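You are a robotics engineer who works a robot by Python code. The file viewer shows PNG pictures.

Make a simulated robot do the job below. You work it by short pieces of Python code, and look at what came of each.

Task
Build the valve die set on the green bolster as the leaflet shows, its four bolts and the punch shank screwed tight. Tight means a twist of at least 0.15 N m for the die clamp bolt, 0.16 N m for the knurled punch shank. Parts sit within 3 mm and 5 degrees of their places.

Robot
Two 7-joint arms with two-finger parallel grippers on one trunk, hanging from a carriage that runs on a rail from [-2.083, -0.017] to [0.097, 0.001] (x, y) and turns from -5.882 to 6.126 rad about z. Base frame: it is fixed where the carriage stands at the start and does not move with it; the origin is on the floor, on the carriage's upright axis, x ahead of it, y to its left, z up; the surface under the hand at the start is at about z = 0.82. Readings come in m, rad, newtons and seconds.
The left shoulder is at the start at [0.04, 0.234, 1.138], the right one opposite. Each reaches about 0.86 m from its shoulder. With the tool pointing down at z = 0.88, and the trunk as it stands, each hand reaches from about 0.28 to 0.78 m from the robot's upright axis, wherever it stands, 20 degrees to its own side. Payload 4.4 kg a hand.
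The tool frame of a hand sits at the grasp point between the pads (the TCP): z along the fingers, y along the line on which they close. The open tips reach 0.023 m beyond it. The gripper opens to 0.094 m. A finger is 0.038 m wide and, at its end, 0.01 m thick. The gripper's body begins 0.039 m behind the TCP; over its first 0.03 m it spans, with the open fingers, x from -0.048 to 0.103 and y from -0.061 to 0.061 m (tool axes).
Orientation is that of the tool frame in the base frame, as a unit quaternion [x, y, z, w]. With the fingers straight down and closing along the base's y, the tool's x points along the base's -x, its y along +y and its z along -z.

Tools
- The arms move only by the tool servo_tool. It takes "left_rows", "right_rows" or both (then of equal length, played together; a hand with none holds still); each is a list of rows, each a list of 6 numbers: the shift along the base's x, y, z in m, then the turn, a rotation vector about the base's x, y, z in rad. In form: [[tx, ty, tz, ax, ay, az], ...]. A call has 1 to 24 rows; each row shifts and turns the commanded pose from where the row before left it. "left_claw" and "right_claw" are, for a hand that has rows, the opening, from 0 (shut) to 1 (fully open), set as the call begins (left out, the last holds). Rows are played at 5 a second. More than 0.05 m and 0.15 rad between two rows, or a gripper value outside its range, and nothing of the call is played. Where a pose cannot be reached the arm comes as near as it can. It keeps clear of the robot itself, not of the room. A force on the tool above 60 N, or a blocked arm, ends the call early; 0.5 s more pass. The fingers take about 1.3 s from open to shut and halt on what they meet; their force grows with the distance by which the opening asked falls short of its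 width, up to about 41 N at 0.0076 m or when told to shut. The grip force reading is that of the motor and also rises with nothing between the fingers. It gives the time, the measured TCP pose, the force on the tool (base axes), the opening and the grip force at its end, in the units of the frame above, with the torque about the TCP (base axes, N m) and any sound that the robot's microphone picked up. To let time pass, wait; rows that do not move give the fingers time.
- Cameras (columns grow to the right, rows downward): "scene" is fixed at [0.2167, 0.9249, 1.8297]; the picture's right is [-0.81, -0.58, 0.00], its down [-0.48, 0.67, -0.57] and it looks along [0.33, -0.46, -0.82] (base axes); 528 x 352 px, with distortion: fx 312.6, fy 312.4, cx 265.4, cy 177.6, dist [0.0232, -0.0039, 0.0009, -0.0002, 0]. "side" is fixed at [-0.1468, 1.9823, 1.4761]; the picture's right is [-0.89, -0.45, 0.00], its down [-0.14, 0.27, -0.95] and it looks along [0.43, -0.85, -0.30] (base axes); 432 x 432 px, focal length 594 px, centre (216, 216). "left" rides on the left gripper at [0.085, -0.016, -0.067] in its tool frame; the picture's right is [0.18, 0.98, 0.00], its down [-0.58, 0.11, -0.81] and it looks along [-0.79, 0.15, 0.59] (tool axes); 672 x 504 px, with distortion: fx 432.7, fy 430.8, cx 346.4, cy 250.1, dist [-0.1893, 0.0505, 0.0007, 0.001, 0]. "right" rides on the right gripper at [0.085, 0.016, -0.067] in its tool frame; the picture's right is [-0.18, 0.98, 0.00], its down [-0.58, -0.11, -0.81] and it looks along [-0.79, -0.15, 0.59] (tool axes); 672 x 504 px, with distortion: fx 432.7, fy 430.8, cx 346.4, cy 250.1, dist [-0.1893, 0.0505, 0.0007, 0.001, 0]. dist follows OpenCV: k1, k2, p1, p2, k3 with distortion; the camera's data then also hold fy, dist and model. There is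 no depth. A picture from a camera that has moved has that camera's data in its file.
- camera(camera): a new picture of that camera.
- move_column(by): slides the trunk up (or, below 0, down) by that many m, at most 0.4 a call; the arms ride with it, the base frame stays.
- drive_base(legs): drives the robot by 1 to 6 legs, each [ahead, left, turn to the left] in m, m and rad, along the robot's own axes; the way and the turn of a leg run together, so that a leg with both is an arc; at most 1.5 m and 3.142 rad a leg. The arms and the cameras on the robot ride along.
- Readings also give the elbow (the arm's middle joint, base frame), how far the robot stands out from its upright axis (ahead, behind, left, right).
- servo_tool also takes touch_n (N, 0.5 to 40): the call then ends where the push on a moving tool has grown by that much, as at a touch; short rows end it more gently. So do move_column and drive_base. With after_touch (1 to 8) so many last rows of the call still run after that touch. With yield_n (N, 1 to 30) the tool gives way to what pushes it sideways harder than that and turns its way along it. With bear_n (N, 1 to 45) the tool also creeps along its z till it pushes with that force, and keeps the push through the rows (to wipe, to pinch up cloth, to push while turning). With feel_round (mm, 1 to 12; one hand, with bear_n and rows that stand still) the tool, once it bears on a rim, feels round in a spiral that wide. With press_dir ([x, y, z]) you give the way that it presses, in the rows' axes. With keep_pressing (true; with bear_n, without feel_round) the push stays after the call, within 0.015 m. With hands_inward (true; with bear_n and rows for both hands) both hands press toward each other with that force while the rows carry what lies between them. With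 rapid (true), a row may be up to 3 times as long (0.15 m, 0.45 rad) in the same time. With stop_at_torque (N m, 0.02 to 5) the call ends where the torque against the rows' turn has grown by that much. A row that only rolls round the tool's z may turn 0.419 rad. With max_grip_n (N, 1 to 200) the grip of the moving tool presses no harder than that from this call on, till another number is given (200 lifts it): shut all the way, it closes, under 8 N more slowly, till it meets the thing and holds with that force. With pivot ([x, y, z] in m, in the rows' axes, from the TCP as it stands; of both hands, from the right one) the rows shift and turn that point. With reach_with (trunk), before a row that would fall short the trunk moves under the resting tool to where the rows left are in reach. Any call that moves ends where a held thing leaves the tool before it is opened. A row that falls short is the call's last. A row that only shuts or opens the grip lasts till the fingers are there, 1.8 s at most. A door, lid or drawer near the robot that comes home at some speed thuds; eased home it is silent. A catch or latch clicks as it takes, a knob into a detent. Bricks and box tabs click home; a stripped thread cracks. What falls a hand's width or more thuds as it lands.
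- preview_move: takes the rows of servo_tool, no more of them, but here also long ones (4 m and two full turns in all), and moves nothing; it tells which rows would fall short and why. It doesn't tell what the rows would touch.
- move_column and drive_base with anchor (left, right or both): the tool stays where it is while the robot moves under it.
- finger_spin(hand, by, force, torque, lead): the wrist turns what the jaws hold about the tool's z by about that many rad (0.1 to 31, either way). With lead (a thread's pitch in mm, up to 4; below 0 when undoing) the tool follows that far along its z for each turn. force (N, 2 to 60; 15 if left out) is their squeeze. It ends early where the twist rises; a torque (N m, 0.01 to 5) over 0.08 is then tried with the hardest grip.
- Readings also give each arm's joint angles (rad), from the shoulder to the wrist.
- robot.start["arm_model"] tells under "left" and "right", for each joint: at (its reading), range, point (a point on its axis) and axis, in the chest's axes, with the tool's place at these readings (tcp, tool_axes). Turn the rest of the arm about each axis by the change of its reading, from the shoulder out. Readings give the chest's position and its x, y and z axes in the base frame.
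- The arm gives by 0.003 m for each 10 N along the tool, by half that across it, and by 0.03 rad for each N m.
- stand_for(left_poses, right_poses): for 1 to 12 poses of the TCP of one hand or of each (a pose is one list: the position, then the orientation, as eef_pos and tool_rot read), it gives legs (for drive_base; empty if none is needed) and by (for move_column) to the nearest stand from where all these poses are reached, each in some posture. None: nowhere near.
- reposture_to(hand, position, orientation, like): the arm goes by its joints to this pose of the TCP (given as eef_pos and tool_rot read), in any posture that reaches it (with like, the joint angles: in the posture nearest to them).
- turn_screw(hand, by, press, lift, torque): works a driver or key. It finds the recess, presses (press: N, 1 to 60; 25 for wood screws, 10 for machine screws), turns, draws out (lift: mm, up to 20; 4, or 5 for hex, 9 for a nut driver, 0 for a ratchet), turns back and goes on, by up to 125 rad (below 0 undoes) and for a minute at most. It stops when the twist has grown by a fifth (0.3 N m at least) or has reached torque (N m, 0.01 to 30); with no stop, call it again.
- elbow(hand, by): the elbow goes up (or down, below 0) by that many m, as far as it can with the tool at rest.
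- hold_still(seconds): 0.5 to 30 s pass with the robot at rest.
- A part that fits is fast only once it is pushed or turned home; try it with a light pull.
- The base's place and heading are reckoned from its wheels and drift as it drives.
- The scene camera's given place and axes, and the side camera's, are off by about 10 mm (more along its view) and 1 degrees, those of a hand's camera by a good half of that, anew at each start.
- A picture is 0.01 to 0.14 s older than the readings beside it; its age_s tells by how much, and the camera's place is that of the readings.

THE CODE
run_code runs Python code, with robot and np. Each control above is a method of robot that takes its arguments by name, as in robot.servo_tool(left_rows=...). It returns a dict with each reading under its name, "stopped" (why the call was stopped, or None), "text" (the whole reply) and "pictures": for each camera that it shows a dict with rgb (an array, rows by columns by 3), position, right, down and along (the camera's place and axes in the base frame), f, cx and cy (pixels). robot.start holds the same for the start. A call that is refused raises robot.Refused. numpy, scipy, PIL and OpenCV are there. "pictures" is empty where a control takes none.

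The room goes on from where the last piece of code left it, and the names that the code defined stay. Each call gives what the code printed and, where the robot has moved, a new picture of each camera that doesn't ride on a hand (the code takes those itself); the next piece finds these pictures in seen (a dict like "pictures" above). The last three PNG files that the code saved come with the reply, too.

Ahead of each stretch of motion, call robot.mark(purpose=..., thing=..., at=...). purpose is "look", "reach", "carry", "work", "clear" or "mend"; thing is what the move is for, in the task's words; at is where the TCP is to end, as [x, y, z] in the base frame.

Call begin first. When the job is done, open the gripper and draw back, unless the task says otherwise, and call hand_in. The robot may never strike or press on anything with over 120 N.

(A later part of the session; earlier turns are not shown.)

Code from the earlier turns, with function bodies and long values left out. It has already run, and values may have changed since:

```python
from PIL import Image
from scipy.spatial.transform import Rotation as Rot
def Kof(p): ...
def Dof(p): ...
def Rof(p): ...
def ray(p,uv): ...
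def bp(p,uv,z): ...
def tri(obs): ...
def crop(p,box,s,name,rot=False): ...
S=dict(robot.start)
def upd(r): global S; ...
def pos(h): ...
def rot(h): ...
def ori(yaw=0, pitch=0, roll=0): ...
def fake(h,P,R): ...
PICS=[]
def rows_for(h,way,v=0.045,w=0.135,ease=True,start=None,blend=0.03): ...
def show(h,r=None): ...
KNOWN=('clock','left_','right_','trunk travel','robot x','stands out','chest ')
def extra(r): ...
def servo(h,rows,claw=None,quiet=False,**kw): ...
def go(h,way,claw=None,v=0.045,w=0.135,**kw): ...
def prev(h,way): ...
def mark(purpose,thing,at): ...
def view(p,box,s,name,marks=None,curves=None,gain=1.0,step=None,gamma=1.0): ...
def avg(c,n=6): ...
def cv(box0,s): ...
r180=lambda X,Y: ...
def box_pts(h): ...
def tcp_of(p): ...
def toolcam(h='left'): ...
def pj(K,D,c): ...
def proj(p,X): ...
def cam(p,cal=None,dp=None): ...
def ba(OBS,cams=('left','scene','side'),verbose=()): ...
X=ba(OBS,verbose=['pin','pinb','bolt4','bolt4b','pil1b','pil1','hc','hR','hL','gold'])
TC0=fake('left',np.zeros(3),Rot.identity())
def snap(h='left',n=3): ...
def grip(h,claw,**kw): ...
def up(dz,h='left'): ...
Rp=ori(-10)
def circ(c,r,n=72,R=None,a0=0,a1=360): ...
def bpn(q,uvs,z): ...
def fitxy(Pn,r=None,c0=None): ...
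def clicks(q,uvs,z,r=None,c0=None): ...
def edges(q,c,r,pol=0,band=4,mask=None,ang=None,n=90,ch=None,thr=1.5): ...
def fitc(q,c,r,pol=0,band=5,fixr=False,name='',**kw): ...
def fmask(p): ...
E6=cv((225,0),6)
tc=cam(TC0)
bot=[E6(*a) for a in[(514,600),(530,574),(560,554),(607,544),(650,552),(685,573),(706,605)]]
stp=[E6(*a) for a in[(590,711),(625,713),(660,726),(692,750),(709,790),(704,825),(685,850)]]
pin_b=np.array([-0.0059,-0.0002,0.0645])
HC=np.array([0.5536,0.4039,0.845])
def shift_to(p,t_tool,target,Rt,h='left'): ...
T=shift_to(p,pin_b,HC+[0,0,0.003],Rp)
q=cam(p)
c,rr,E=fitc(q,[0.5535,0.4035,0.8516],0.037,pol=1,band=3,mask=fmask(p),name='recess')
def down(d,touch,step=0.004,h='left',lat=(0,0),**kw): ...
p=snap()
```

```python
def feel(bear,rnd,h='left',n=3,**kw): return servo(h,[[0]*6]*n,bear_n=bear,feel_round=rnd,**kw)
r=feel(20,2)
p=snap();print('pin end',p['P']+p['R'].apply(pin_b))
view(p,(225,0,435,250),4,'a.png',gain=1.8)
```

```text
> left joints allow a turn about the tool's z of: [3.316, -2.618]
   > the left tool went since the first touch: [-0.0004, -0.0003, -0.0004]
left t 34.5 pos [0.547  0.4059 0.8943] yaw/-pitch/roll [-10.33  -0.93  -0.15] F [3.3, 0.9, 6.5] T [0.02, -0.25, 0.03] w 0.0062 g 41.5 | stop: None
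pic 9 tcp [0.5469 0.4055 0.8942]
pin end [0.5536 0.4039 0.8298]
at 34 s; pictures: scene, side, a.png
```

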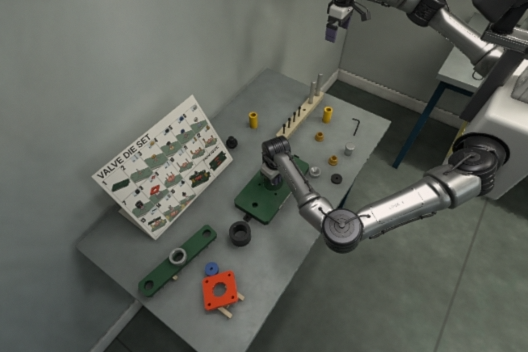

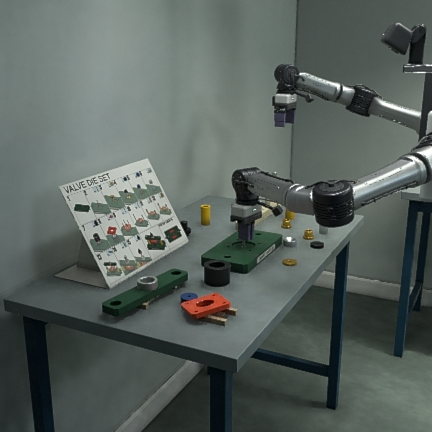

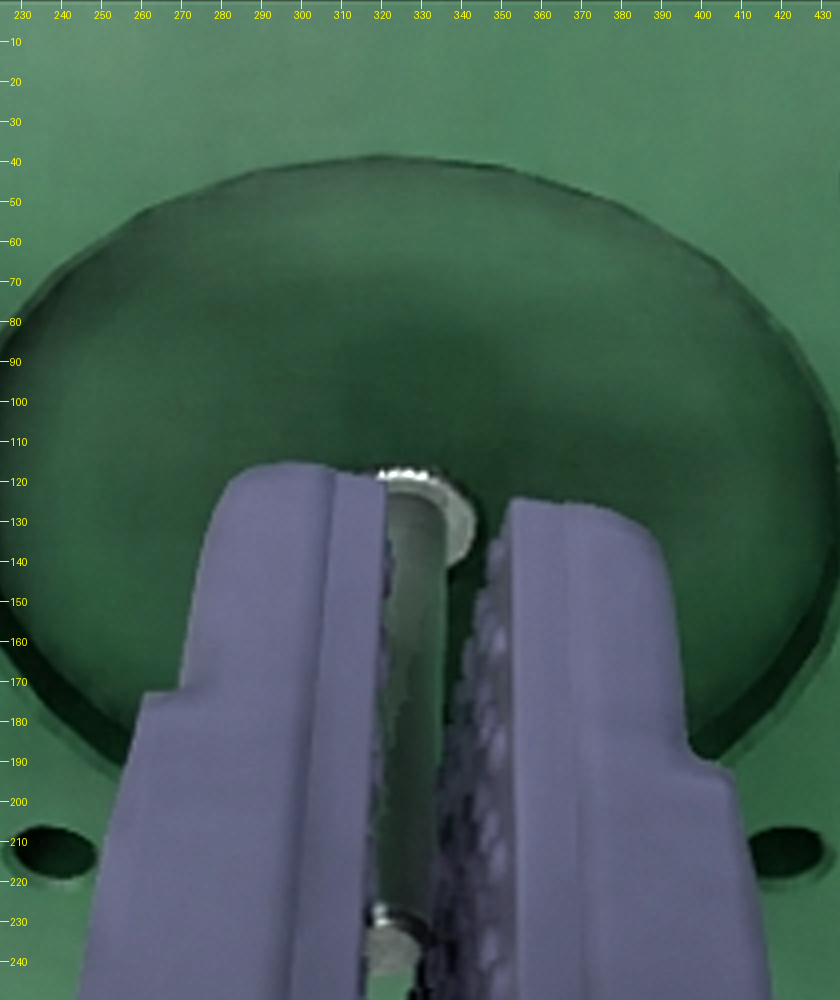

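```python
mark('clear','pin',up(0.03))
grip('left',0.2)
G=X['gold'];T=np.array([G[0],G[1],0.885])
mark('reach','gold disc',[G[0],G[1],0.846])
r=go('left',[(up(0.035),None),((0.47,0.41,0.925),None),(T,ori(-10))],claw=0.72)
p=snap();q=cam(p)
c,rr,E=fitc(q,[G[0],G[1],0.828],0.022,pol=0,band=8,mask=fmask(p),name='gold',ang=[(-80,80)])
view(p,(130,0,560,260),3.5,'a.png',gain=1.2,curves=[E])
```

```text
> left joints allow a turn about the tool's z of: [3.316, -2.618]
left t 35.6 pos [0.5454 0.4054 0.8932] yaw/-pitch/roll [-10.33  -1.15  -0.01] F [0.0, -0.4, 0.1] T [-0.03, -0.01, 0.0] w 0.0194 g 0.2 | stop: None
   > left joints allow a turn about the tool's z of: [3.491, -2.443]
left t 37.3 pos [0.3975 0.415  0.8816] yaw/-pitch/roll [-9.41  0.78 -0.29] F [0.6, -0.2, 0.5] T [0.0, -0.02, -0.02] w 0.0677 g 0.0 | stop: None
pic 10 tcp [0.3979 0.4154 0.8814]
gold [0.3997 0.4161 0.828 ] D 43.53 mm err 0.09 n 41
at 37 s; pictures: scene, side, a.png
```

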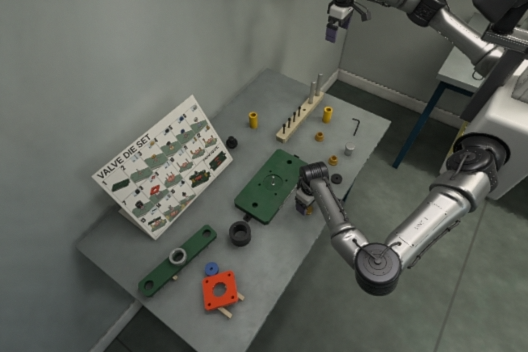

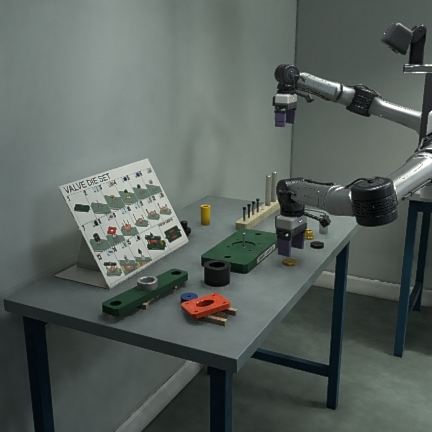

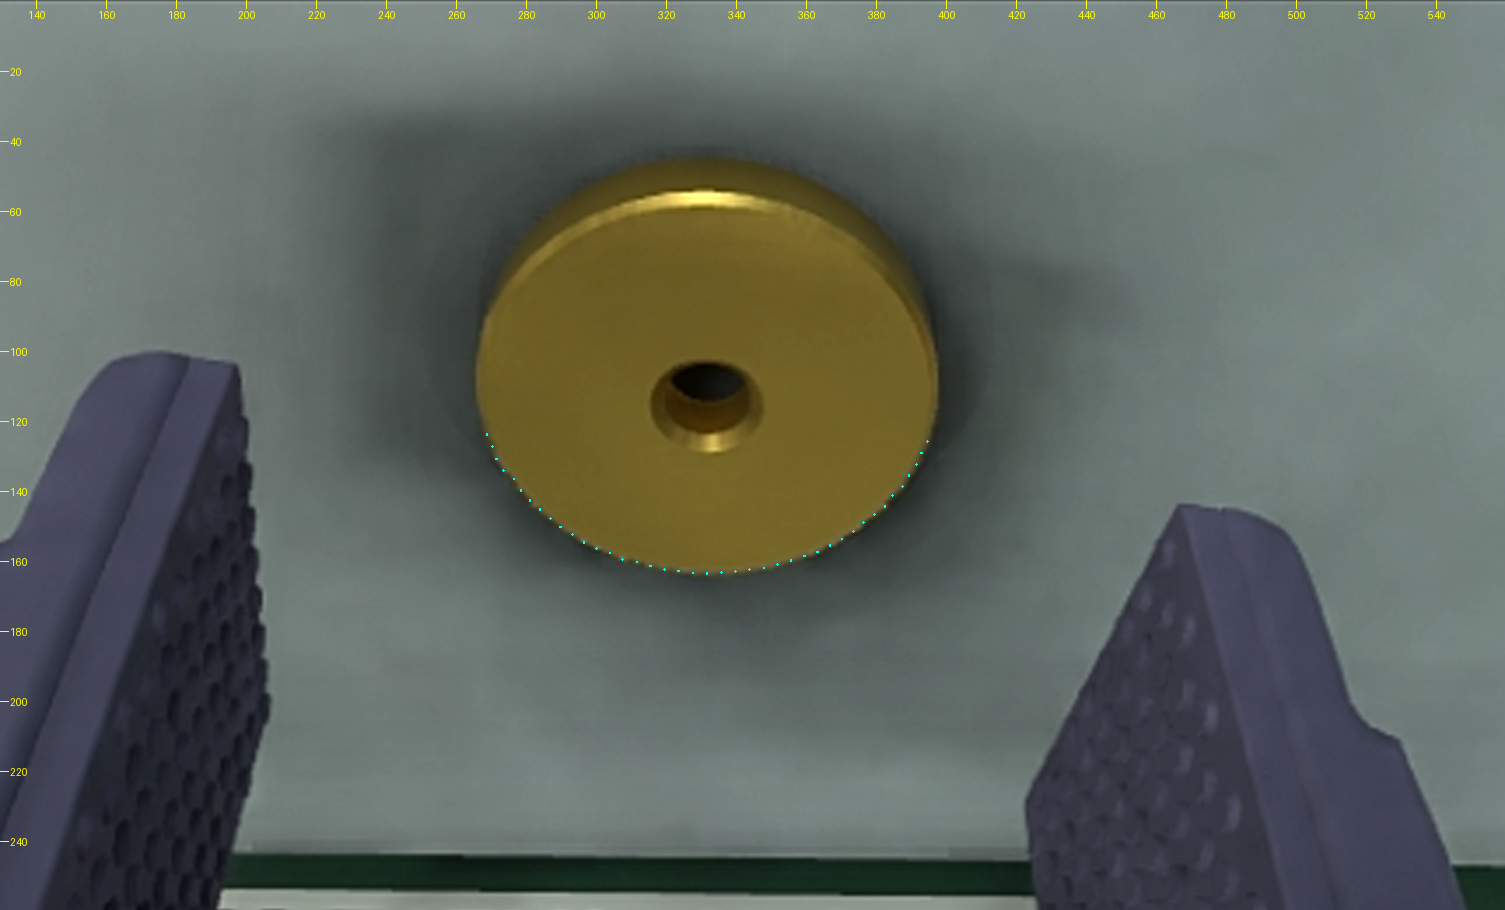

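```python
KNOWN=KNOWN+('left joints allow','right joints allow')
Rg=ori(-10)
T=shift_to(p,[0,0,0],[0.4005,0.416,0.850],Rg)
r=go('left',[(T,Rg)],v=0.02,claw=0.6)
rows=[[0,0,-0.002,0,0,0]]*5+[[0,0,0.0007,0,0,0]]
r=servo('left',rows,touch_n=3,after_touch=1)
p=snap();view(p,(130,0,560,260),3.5,'a.png',gain=1.2)
```

```text
left t 38.2 pos [0.3997 0.4168 0.8491] yaw/-pitch/roll [-10.44   0.37   0.31] F [-0.4, -0.4, -0.3] T [-0.02, 0.0, 0.01] w 0.057 g 0.0 | stop: None
   > a touch in row 5; it went on from row 6
left t 40.2 pos [0.3996 0.4162 0.8441] yaw/-pitch/roll [-10.44   0.37   0.31] F [-0.1, 0.0, -0.2] T [0.02, 0.01, 0.0] w 0.057 g 0.0 | stop: None
pic 11 tcp [0.3997 0.4158 0.8442]
at 40 s; pictures: scene, side, a.png
```

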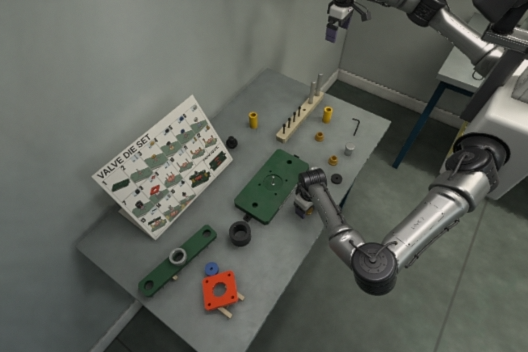

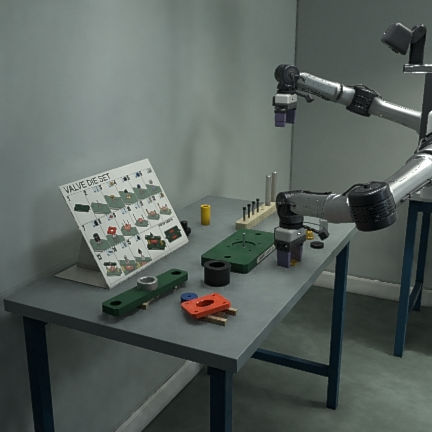

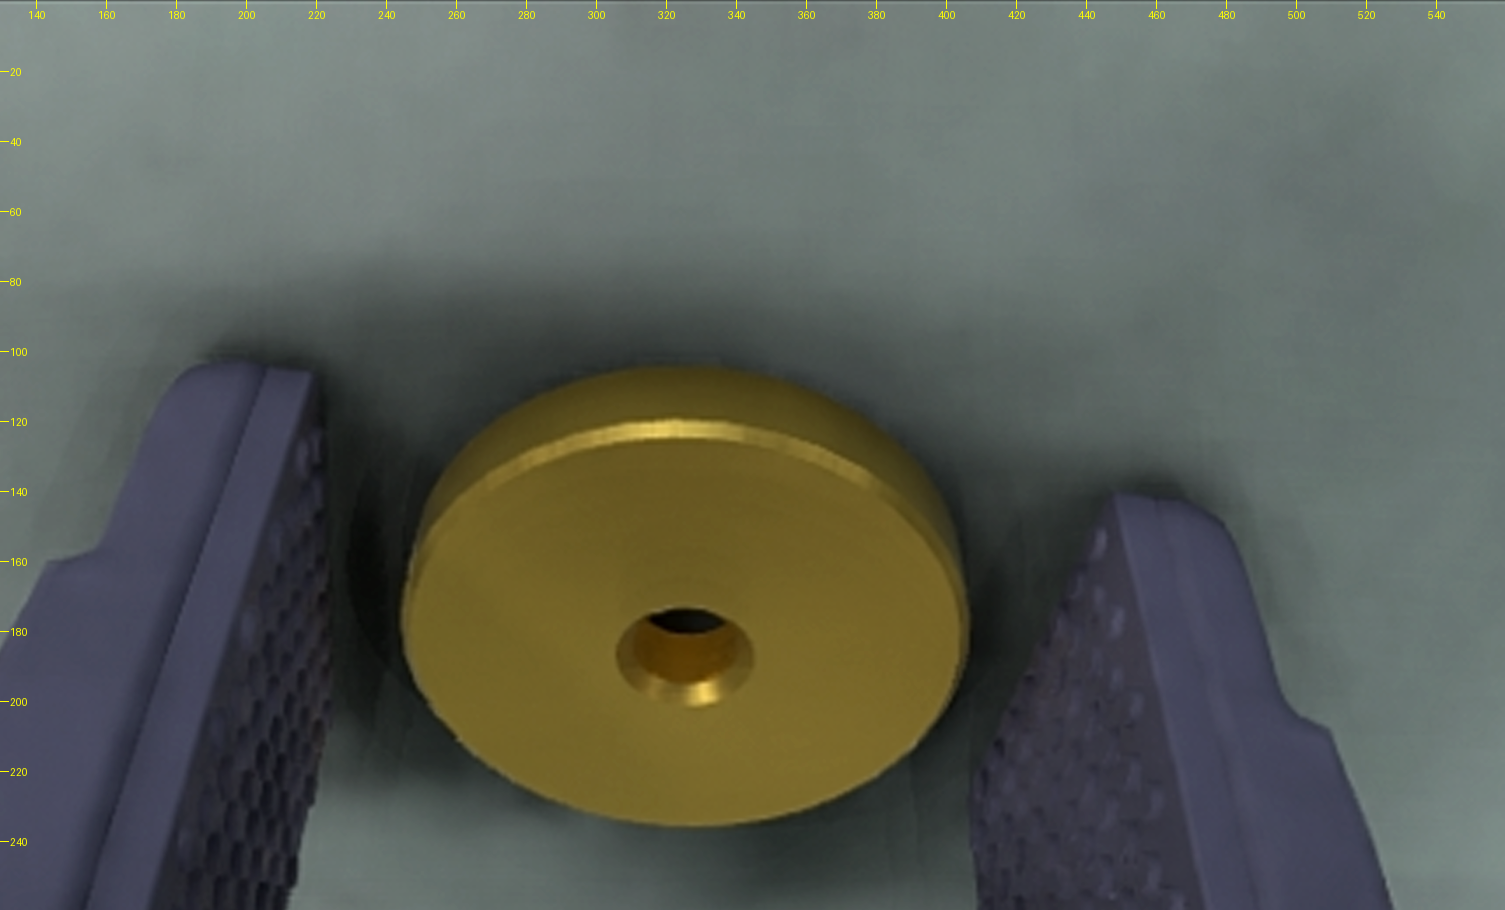

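```python
r=grip('left',0,max_grip_n=28)
p=snap();tc=cam(TC0);tc['rgb']=p['rgb']
ztab=0.8205
zt_=p['P'][2]-ztab-0.007   # chamfer edge
for z in(0.016,0.0175,0.019): c,rr,E=fitc(tc,[0,0,z],0.022,pol=0,band=8,mask=fmask(p),name='gold in hand',ang=[(110,250)])
mark('carry','gold disc',[0.5536,0.404,0.875])
r=go('left',[(up(0.06),None),((0.50,0.408,0.95),None),((0.5536,0.4039,0.95),Rg)])
p=snap();view(p,(180,0,500,260),4.5,'a.png',gain=1.4,marks=proj(cam(p),[[0.5536,0.4039,0.890],[0.5536,0.4039,0.846]]))
```

```text
left t 42.0 pos [0.3996 0.4162 0.8442] yaw/-pitch/roll [-10.44   0.37   0.31] F [-0.6, 0.5, 0.4] T [-0.02, 0.01, 0.02] w 0.0432 g 21.4 | stop: None
pic 12 tcp [0.3997 0.4158 0.8443]
gold in hand [ 0.001  -0.0002  0.016 ] D 43.09 mm err 0.00 n 33
gold in hand [-0.0005  0.      0.0175] D 43.89 mm err 0.00 n 33
gold in hand [-0.002   0.0002  0.019 ] D 44.67 mm err 0.05 n 33
left t 43.7 pos [0.5519 0.4039 0.9513] yaw/-pitch/roll [-10.1   -0.23   0.02] F [0.6, -0.2, -1.0] T [-0.01, 0.0, 0.01] w 0.0432 g 21.9 | stop: None
pic 13 tcp [0.5517 0.4039 0.9519]
at 44 s; pictures: scene, side, a.png
```

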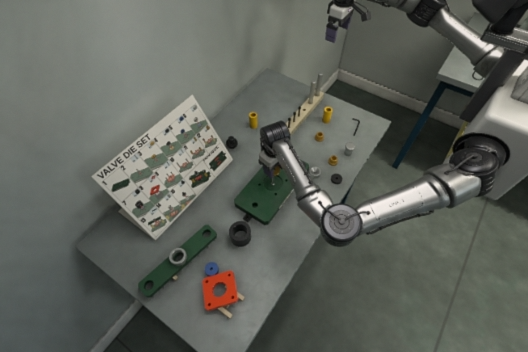

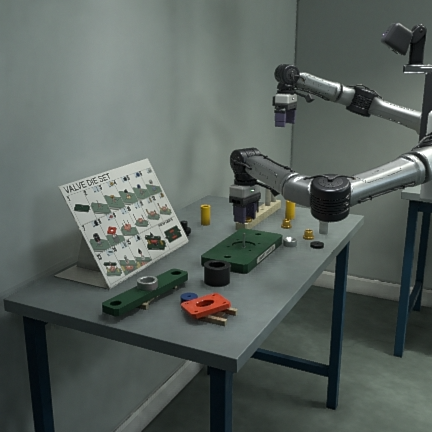

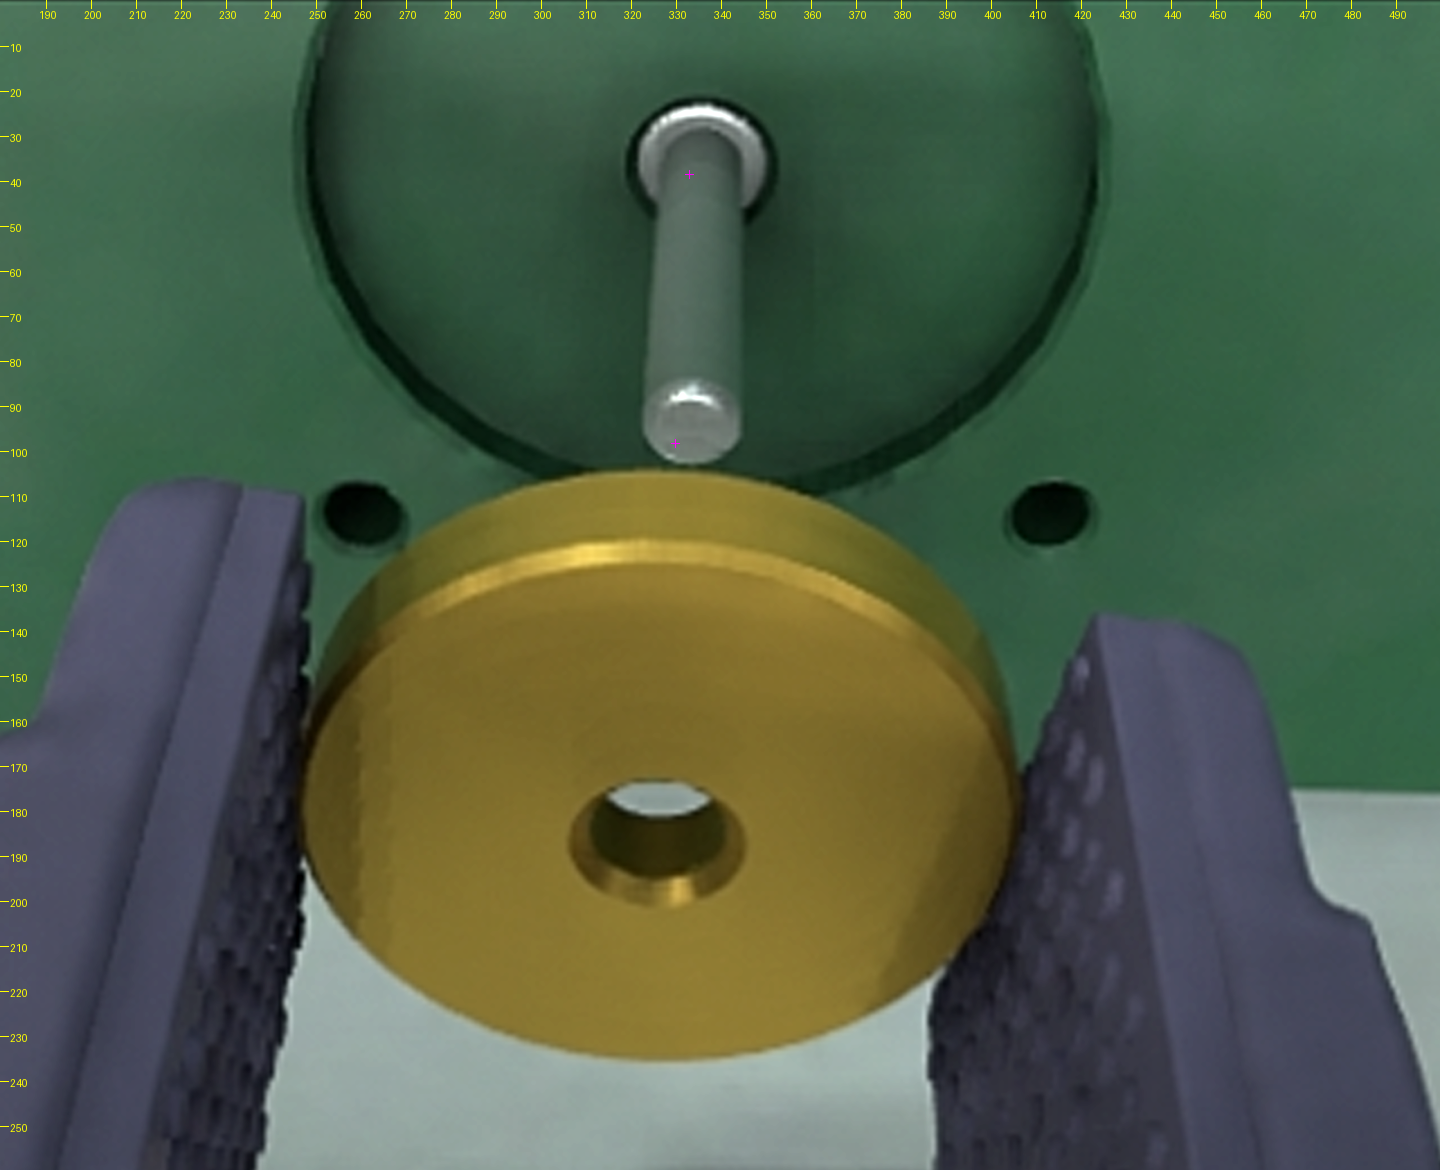

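```python
q=cam(p);m=fmask(p);E7=cv((180,0),4.5)
for z in(0.8496,0.8506):
    a,_,_=fitc(q,bp(q,E7(363,513),z),0.0041,pol=1,mask=m,name='bFR');b,_,_=fitc(q,bp(q,E7(1049,513),z),0.0041,pol=1,mask=m,name='bFL')
    print(np.linalg.norm(a-b),(a+b)/2-[0.036,0,0])
for z in(0.8445,0.8455): fitc(q,bp(q,E7(702,160),z),0.006,pol=-1,band=2,name='pin foot',ang=[(70,290)])
for z in(0.887,0.888,0.889): fitc(q,bp(q,E7(692,417),z),0.0035,pol=-1,band=2,name='pin top',ang=[(-90,90)])
print(bp(q,E7(690,426),0.8895))
```

```text
bFR [0.59   0.3692 0.8496] D 8.36 mm err 0.02 n 90
bFL [0.5894 0.4413 0.8496] D 8.29 mm err 0.07 n 90
0.07208158474875227 [0.5537 0.4052 0.8496]
bFR [0.5892 0.3694 0.8506] D 8.31 mm err 0.03 n 90
bFL [0.5887 0.4411 0.8506] D 8.24 mm err 0.07 n 90
0.07165461301009333 [0.5529 0.4053 0.8506]
pin foot [0.5533 0.4049 0.8445] D 11.85 mm err 0.01 n 55
pin foot [0.5528 0.405  0.8455] D 11.78 mm err 0.00 n 55
pin top [0.5538 0.405  0.887 ] D 7.65 mm err 0.01 n 45
pin top [0.5531 0.4051 0.888 ] D 7.56 mm err 0.02 n 45
pin top [0.5524 0.4051 0.889 ] D 7.53 mm err 0.01 n 45
[0.5524 0.405  0.8895]
at 44 s; pictures: none, as the robot has not moved
```

```python
PIN=np.array([0.5535,0.4050])
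T=shift_to(p,[-0.0006,0,0.0238],np.r_[PIN,0.8885+0.005],Rg)
r=go('left',[(T,Rg)],v=0.016)
p=snap();q=cam(p)
c,_,E=fitc(q,np.r_[PIN,0.8447],0.0059,pol=-1,band=3,fixr=True,name='pin foot',ang=[(110,250)])
hole=p['P']+p['R'].apply([-0.0006,0,0.0238]);print('hole',hole)
view(p,(180,0,500,260),4,'a.png',gain=1.4,curves=[E])
```

```text
left t 44.7 pos [0.5541 0.4058 0.9167] yaw/-pitch/roll [-10.1   -0.23   0.02] F [-0.6, 0.7, -1.1] T [0.0, 0.0, -0.03] w 0.0432 g 22.1 | stop: None
pic 14 tcp [0.5542 0.4053 0.9167]
pin foot [0.5533 0.4048 0.8447] D 11.80 mm err 0.00 n 35
hole [0.5549 0.4052 0.8929]
at 45 s; pictures: scene, side, a.png
```

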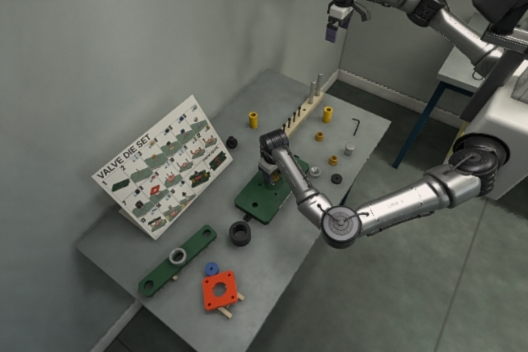

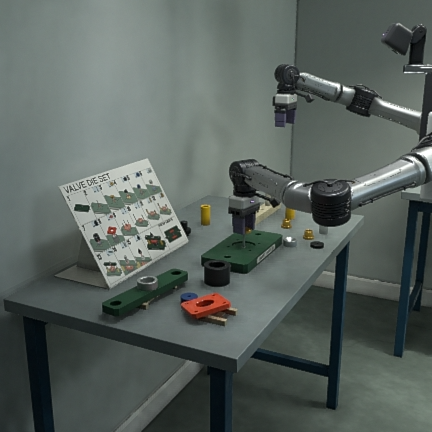

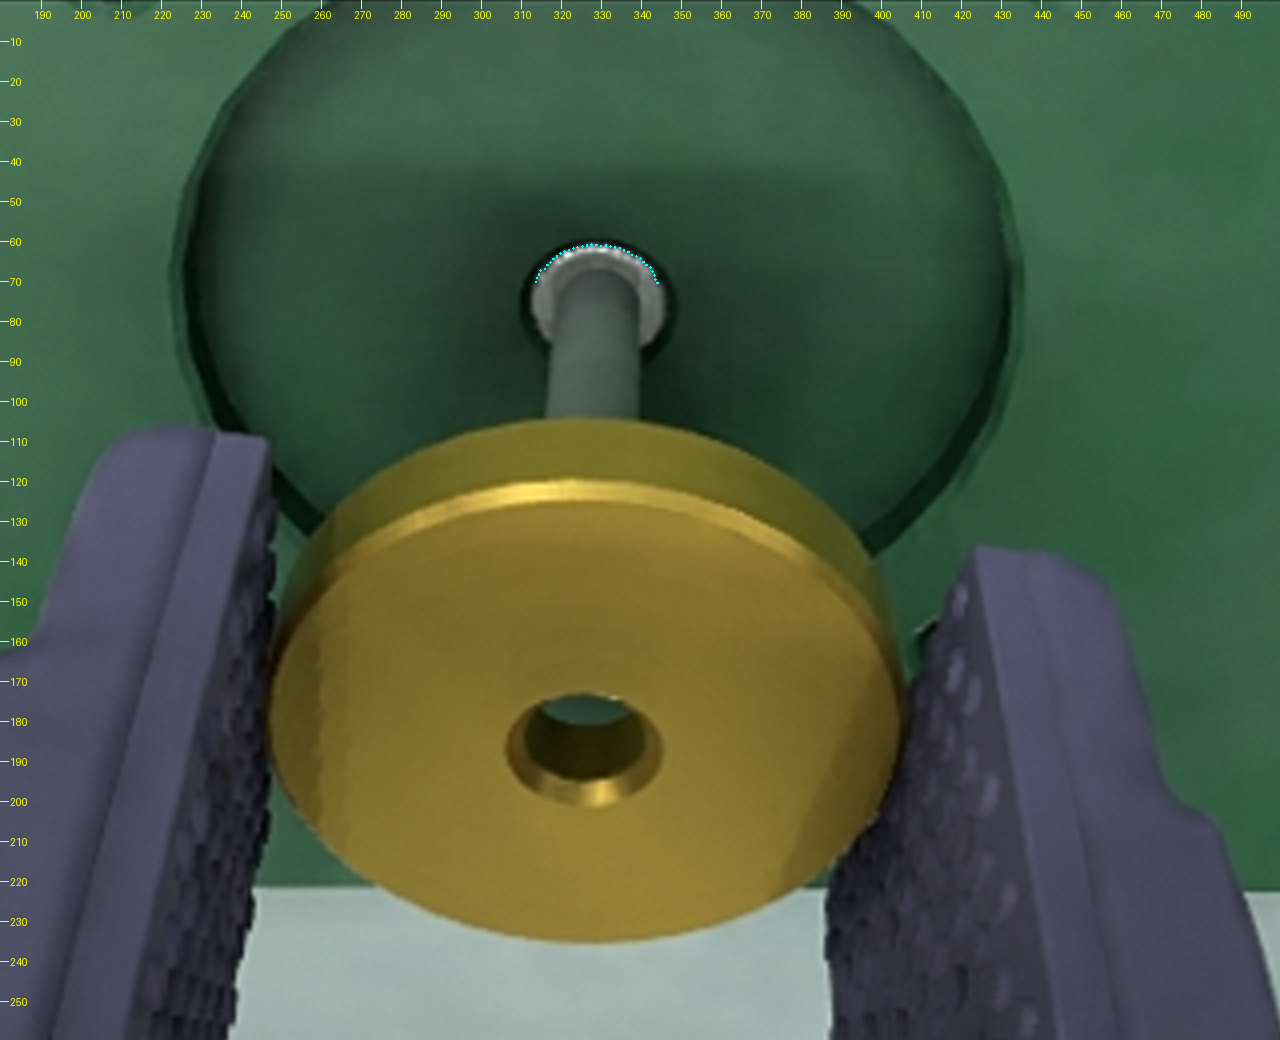

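```python
mark('work','gold disc',[0.553,0.405,0.875])
rows=[[-0.0014,-0.0003,-0.001,0,0,0]]+[[0,0,-0.003,0,0,0]]*3+[[0,0,-0.005,0,0,0]]*6+[[0,0,-0.0018,0,0,0]]
r=servo('left',rows,touch_n=8)
p=snap();view(p,(180,0,500,260),4,'a.png',gain=1.4)
```

```text
left t 47.4 pos [0.5536 0.4055 0.8732] yaw/-pitch/roll [-9.98  0.08 -0.35] F [1.0, 0.0, -0.5] T [0.03, -0.04, 0.02] w 0.0432 g 22.0 | stop: None
pic 15 tcp [0.554  0.4051 0.8735]
at 47 s; pictures: scene, side, a.png
```

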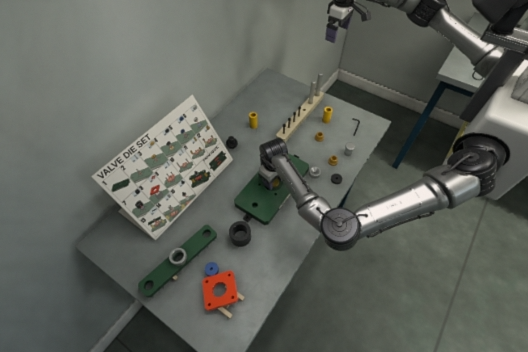

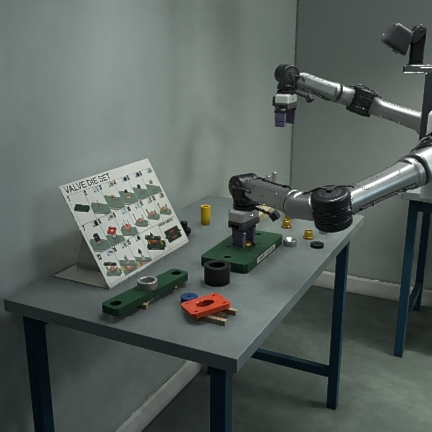

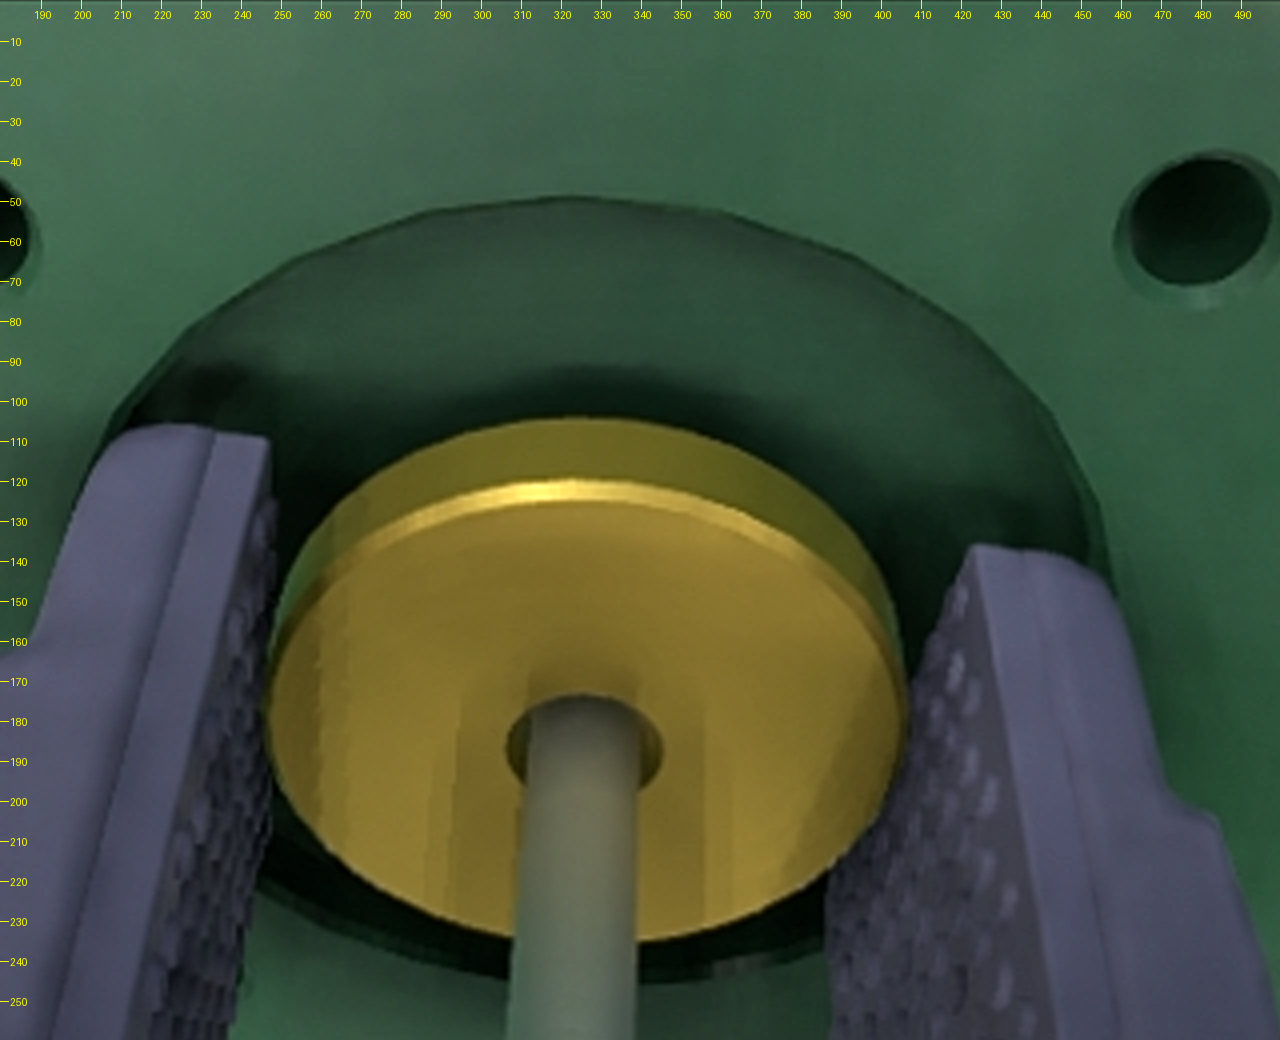

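```python
mark('clear','gold disc',up(0.03))
servo('left',[[0,0,0.0012,0,0,0],[0]*6,[0]*6],claw=0.56)
p=snap();im1=view(p,(180,0,500,260),2.2,None,gain=1.4)
Bk=np.array([0.372,0.235])
mark('reach','black disc',[*Bk,0.845])
r=go('left',[(up(0.035),None),((0.47,0.34,0.92),None),((*Bk,0.885),Rg)],claw=0.66)
p=snap();q=cam(p)
c,rr,E=fitc(q,[*Bk,0.8305],0.022,pol=1,band=10,mask=fmask(p),name='black',ang=[(-80,80)])
im2=view(p,(180,0,500,260),2.2,None,gain=1.6,curves=[E])
def side_by(ims,name='a.png'):
    W=sum(i.width for i in ims);H=max(i.height for i in ims);o=Image.new('RGB',(W,H));x=0
    for i in ims:o.paste(i,(x,0));x+=i.width
    o.save(name)
side_by([im1,im2])
```

```text
left t 48.3 pos [0.5526 0.4056 0.8748] yaw/-pitch/roll [-9.98  0.08 -0.35] F [0.4, 0.4, -1.2] T [-0.01, 0.0, 0.0] w 0.0521 g 0.0 | stop: None
pic 16 tcp [0.553  0.4053 0.8751]
left t 50.4 pos [0.3747 0.2346 0.887 ] yaw/-pitch/roll [-9.87 -0.33  0.14] F [0.8, -0.9, 0.2] T [-0.05, 0.02, 0.01] w 0.0626 g 0.1 | stop: None
pic 17 tcp [0.3745 0.235  0.8872]
black [0.3728 0.2388 0.8305] D 43.92 mm err 0.10 n 41
at 50 s; pictures: scene, side, a.png
```

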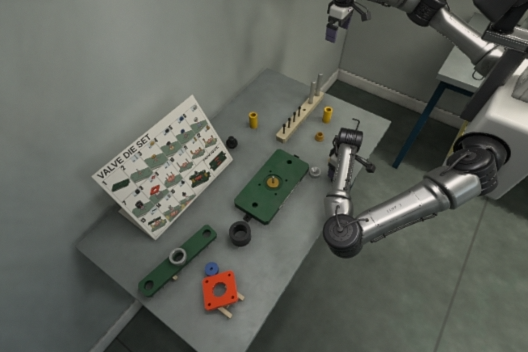

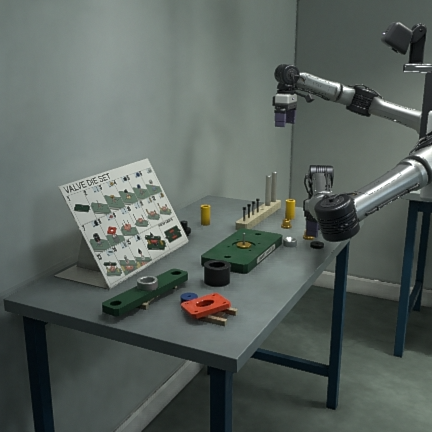

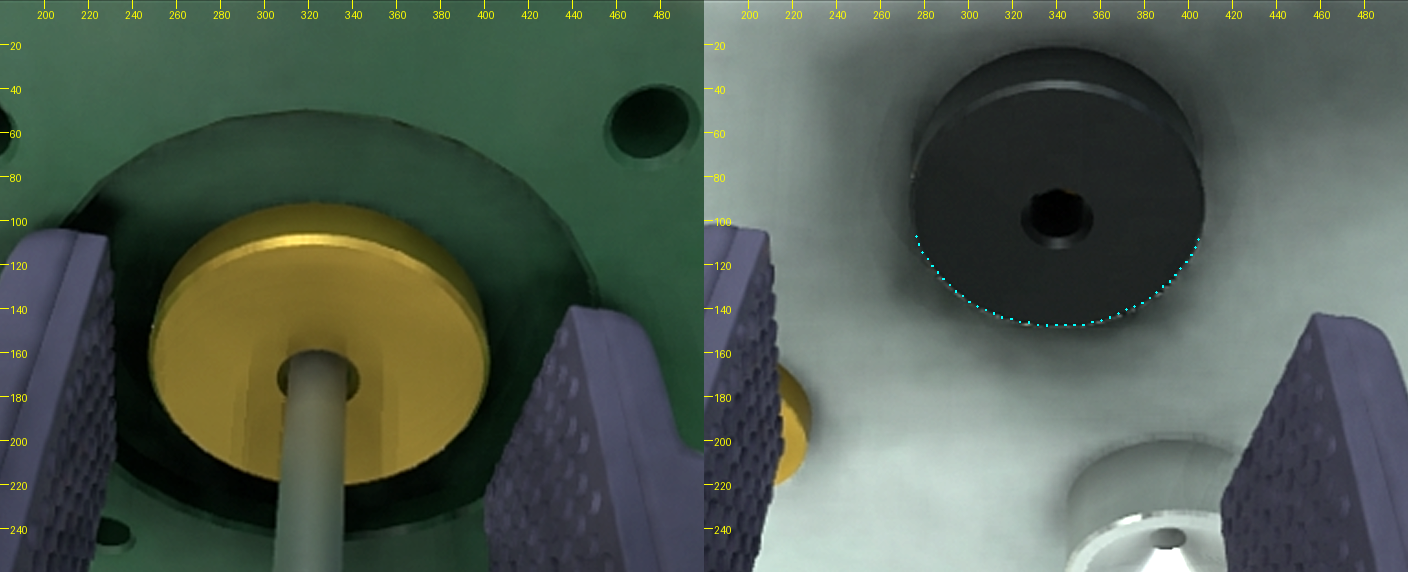

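```python
def inhand(p,D,z0,ang=[(110,250)],pol=0,band=8,x0=0.0):
    """held round part: edge height found from its known diameter"""
    tc=cam(TC0);tc['rgb']=p['rgb'];m=fmask(p);z=z0;c=np.array([x0,0,z])
    import io,contextlib
    for i in range(3):
        with contextlib.redirect_stdout(io.StringIO()):
            c,r,E=fitc(tc,c,D/2,pol=pol,band=band if i==0 else 3,mask=m,ang=ang)
        o=tc['position'];c=o+(c-o)*(D/2/r)
    print('in hand',c,len(E));return c,E
T=shift_to(p,[0,0,0],[0.3729,0.2388,0.8455],Rg)
r=go('left',[(T+[0,0,0.014],Rg),(T,Rg)],v=0.016)
r=grip('left',0,max_grip_n=35)
pg=snap();zb=pg['P'][2]-ztab
ct,E=inhand(pg,0.044,zb-0.010,pol=1)
print('bottom',zb)
mark('carry','black disc',[0.5536,0.405,0.878])
T=np.r_[PIN,0.8885+0.006+zb]-Rg.apply([ct[0],0,0])
r=go('left',[(up(0.06),None),(T+[-0.04,-0.04,0.012],Rg),(T+[0,0,0.008],Rg),(T,Rg)])
p=snap();q=cam(p)
side_by([view(pg,(180,0,500,260),2.2,None,gain=1.6,curves=[E]),view(p,(180,0,500,260),2.2,None,gain=1.4,curves=[proj(q,circ(np.r_[PIN,0.852],0.022))])])
```

```text
left t 51.7 pos [0.37   0.2371 0.845 ] yaw/-pitch/roll [-9.98  0.13  0.22] F [0.6, 0.1, 0.5] T [-0.02, -0.01, 0.02] w 0.0626 g 0.1 | stop: None
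left t 52.9 pos [0.3701 0.2371 0.845 ] yaw/-pitch/roll [-9.98  0.34 -0.03] F [0.9, 0.3, 0.0] T [-0.03, -0.01, 0.01] w 0.0432 g 32.8 | stop: None
pic 18 tcp [0.3705 0.2368 0.8453]
in hand [-0.0052  0.0006  0.0166] 34
bottom 0.02475148888211387
left t 55.2 pos [0.549  0.4066 0.9182] yaw/-pitch/roll [-9.98  0.23 -0.02] F [0.1, 0.9, -1.6] T [0.01, -0.03, 0.0] w 0.0431 g 31.7 | stop: None
pic 19 tcp [0.5493 0.4068 0.9173]
at 55 s; pictures: scene, side, a.png
```

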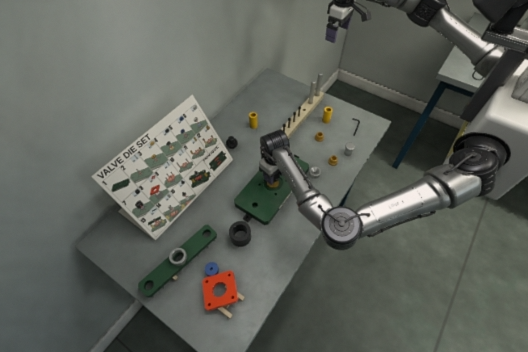

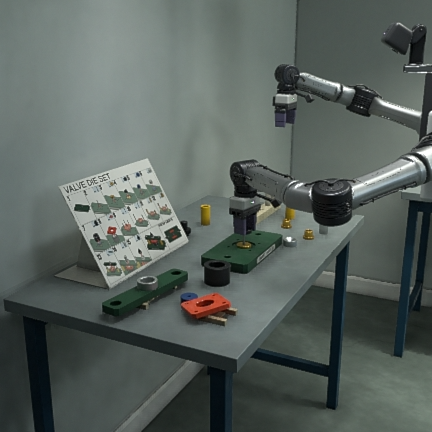

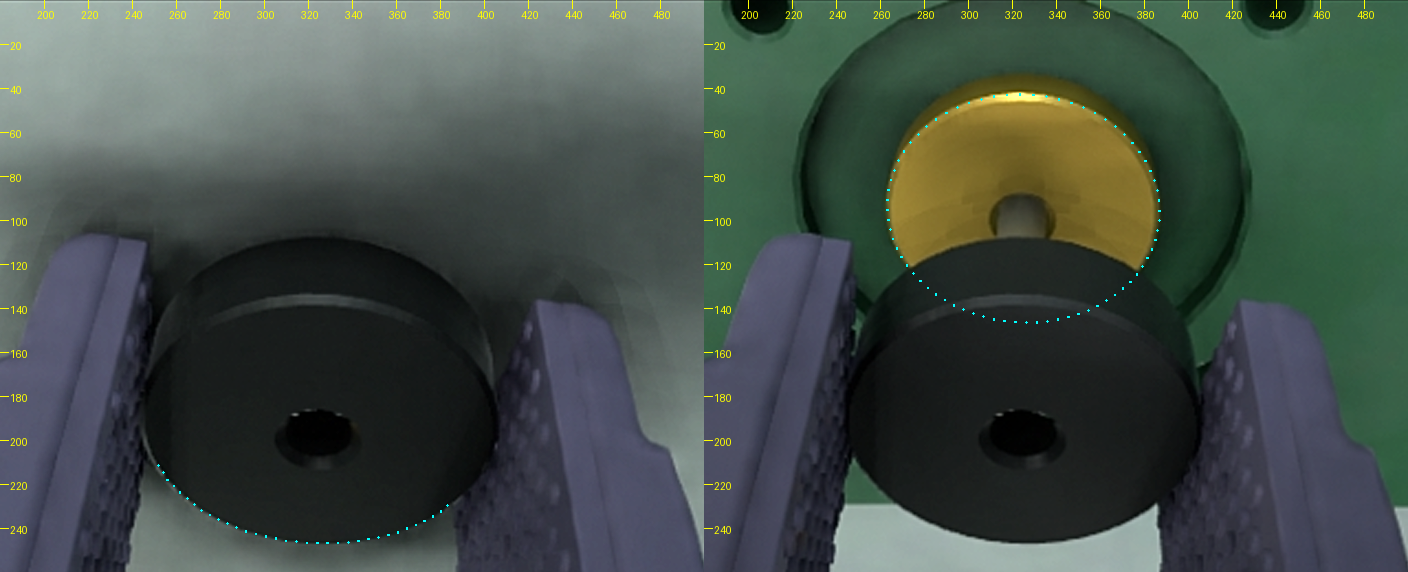

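```python
def tcam(p):
    tc=cam(TC0);tc['rgb']=p['rgb'];return tc
m=fmask(p)
fitc(tcam(PICS[14]),[0,0,0.0238-0.001],0.022,band=6,mask=fmask(PICS[14]),ang=[(-60,60)],fixr=True,name='gold bottom')
cb,_,E1=fitc(tcam(p),[-0.003,0,zb-0.001],0.022,band=6,mask=m,ang=[(-40,40)],fixr=True,name='black bottom')
for z in(0.0138,0.0148,0.0158): fitc(tcam(p),[-0.003,0,z],0.022,band=6,mask=m,ang=[(120,240)],fixr=True,name='black top')
for z in(0.8455,0.8465): cg,_,E2=fitc(q,np.r_[PIN,z],0.022,band=3,ang=[(110,250)],fixr=True,name='gold low rim',ch=[1,0,-1],pol=-1)
for z in(0.851,0.852): fitc(q,np.r_[PIN,z],0.022,band=3,ang=[(60,100),(260,300)],name='gold side',ch=[1,0,-1],pol=-1)
for n,uv in(('NR',(205,0)),('NL',(440,0))): fitc(q,bp(q,uv,0.8497),0.00415,pol=1,fixr=True,name=n)
print('hole',p['P']+p['R'].apply(cb))
```

```text
gold bottom [ 0.0012 -0.      0.0228] D 44.00 mm err 0.05 n 31
black bottom too few edges
black top [-0.0013  0.0001  0.0138] D 44.00 mm err 0.09 n 31
black top [-0.0027  0.0002  0.0148] D 44.00 mm err 0.08 n 31
black top [-0.0041  0.0004  0.0158] D 44.00 mm err 0.00 n 31
gold low rim [0.5533 0.4048 0.8455] D 44.00 mm err 0.01 n 34
gold low rim [0.5529 0.4049 0.8465] D 44.00 mm err 0.00 n 34
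gold side [0.5538 0.4048 0.851 ] D 44.14 mm err 0.02 n 22
gold side [0.5532 0.4048 0.852 ] D 43.78 mm err 0.02 n 22
NR [0.5179 0.3683 0.8497] D 8.30 mm err 0.01 n 49
NL [0.5174 0.4406 0.8497] D 8.30 mm err 0.01 n 44
hole [0.5521 0.4063 0.8935]
at 55 s; pictures: none, as the robot has not moved
```

```python
mark('work','black disc',[0.552,0.405,0.878])
rows=[[0.003,-0.0018,0,0,0,0],[0,0,-0.002,0,0,0]]+[[0,0,-0.003,0,0,0]]*3+[[0,0,-0.005,0,0,0]]*5+[[0,0,-0.002,0,0,0]]*4
r=servo('left',rows,touch_n=7)
p=snap();print('disc bottom',p['P'][2]-zb);view(p,(180,0,500,260),3,'a.png',gain=1.4)
```

```text
> stopped in row 14 (left hand): the force on the tool changed by as much as was asked; the commanded pose now lies on the row's line, as far along as the tool got
left t 58.8 pos [0.5525 0.4032 0.8778] yaw/-pitch/roll [-9.98  0.23 -0.02] F [0.0, 0.4, 0.2] T [0.04, -0.03, -0.03] w 0.0431 g 32.2 | stop: stopped in row 14 (left hand): the force on the tool changed by as much as was asked; the commanded pose now lies on the row's line, as far along as the tool got
pic 20 tcp [0.5519 0.4039 0.8777]
disc bottom 0.85296164617473
at 59 s; pictures: scene, side, a.png
```

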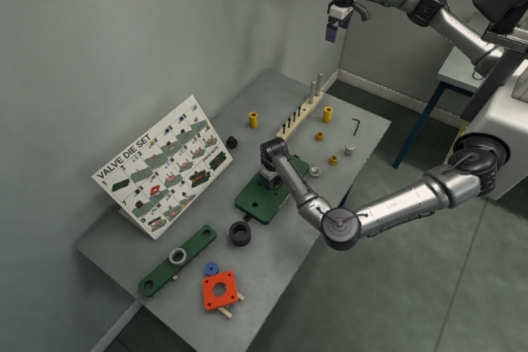

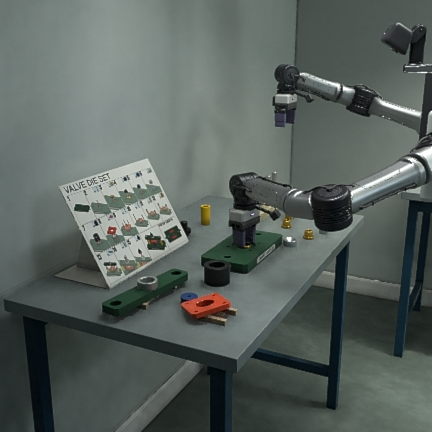

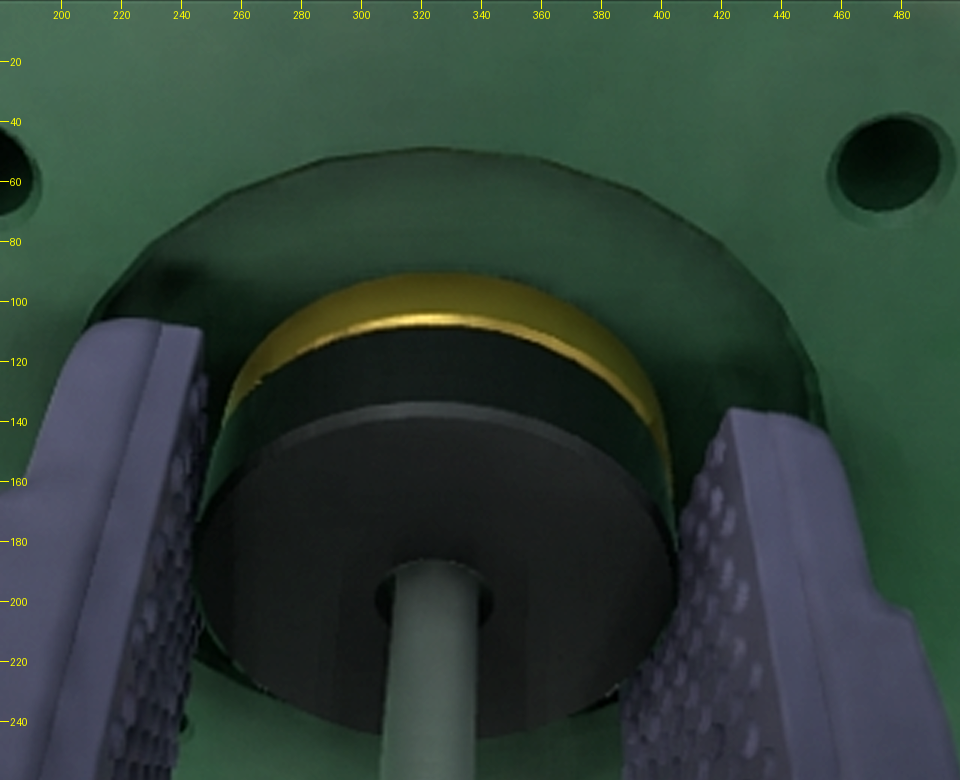

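```python
print(S['left_joint angles'],S['left_elbow'])
def ps(P,R): return [float(v) for v in P]+R.as_quat().tolist()
poses=[ps((0.536,0.78,0.846),ori(45)),ps((0.471,0.8165,0.86),ori(45)),ps((0.454,0.261,0.846),ori(0)),ps((0.657,-0.10,1.0),ori(-30)),ps((0.798,0.195,0.88),ori(0)),ps((0.423,0.169,0.85),ori(0)),ps((0.3945,0.096,0.87),ori(0)),ps((0.808,0.334,0.86),ori(0)),ps((0.554,0.29,1.05),ori(0))]
print(robot.stand_for(left_poses=poses)['text'])
print(robot.stand_for(left_poses=poses+[ps((0.636,0.817,0.87),ori(80,22))])['text'])
print(robot.stand_for(left_poses=[ps((0.636,0.817,0.87),ori(80,0))])['text'])
AM=robot.start['arm_model']['left']
def fk(qj):
    M=np.eye(4);pts=[]
    for i in range(7):
        a=np.array(AM['axis'][i]);pt=np.array(AM['point'][i]);Rm=Rot.from_rotvec(a/np.linalg.norm(a)*(qj[i]-AM['at'][i])).as_matrix()
        pts.append(M[:3,:3]@pt+M[:3,3])
        Ti=np.eye(4);Ti[:3,:3]=Rm;Ti[:3,3]=pt-Rm@pt;M=M@Ti
    return M[:3,:3]@np.array(AM['tcp'])+M[:3,3],M[:3,:3]@np.array(AM['tool_axes']).T,pts
for e in(0.035,0.1,0.2,0.4,2.3,2.51):
    qj=list(AM['at']);qj[3]=e;t,Rm,pts=fk(qj);print(e,np.linalg.norm(pts[5]-pts[1]))
for pp in PICS[17:18]: print(pp['P'])
```

```text
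[1.073, 0.977, -1.119, 1.527, 1.3, -1.59, 0.311] [0.2516, 0.5282, 1.0414]
legs: None
by: None
legs: None
by: None
legs: None
by: None
0.035 0.7008843466493684
0.1 0.7021539033144283
0.2 0.7026657736547757
0.4 0.6984491682527665
2.3 0.3459407571511201
2.51 0.2807628674088822
[0.3745 0.235  0.8872]
at 59 s; pictures: scene, side
```

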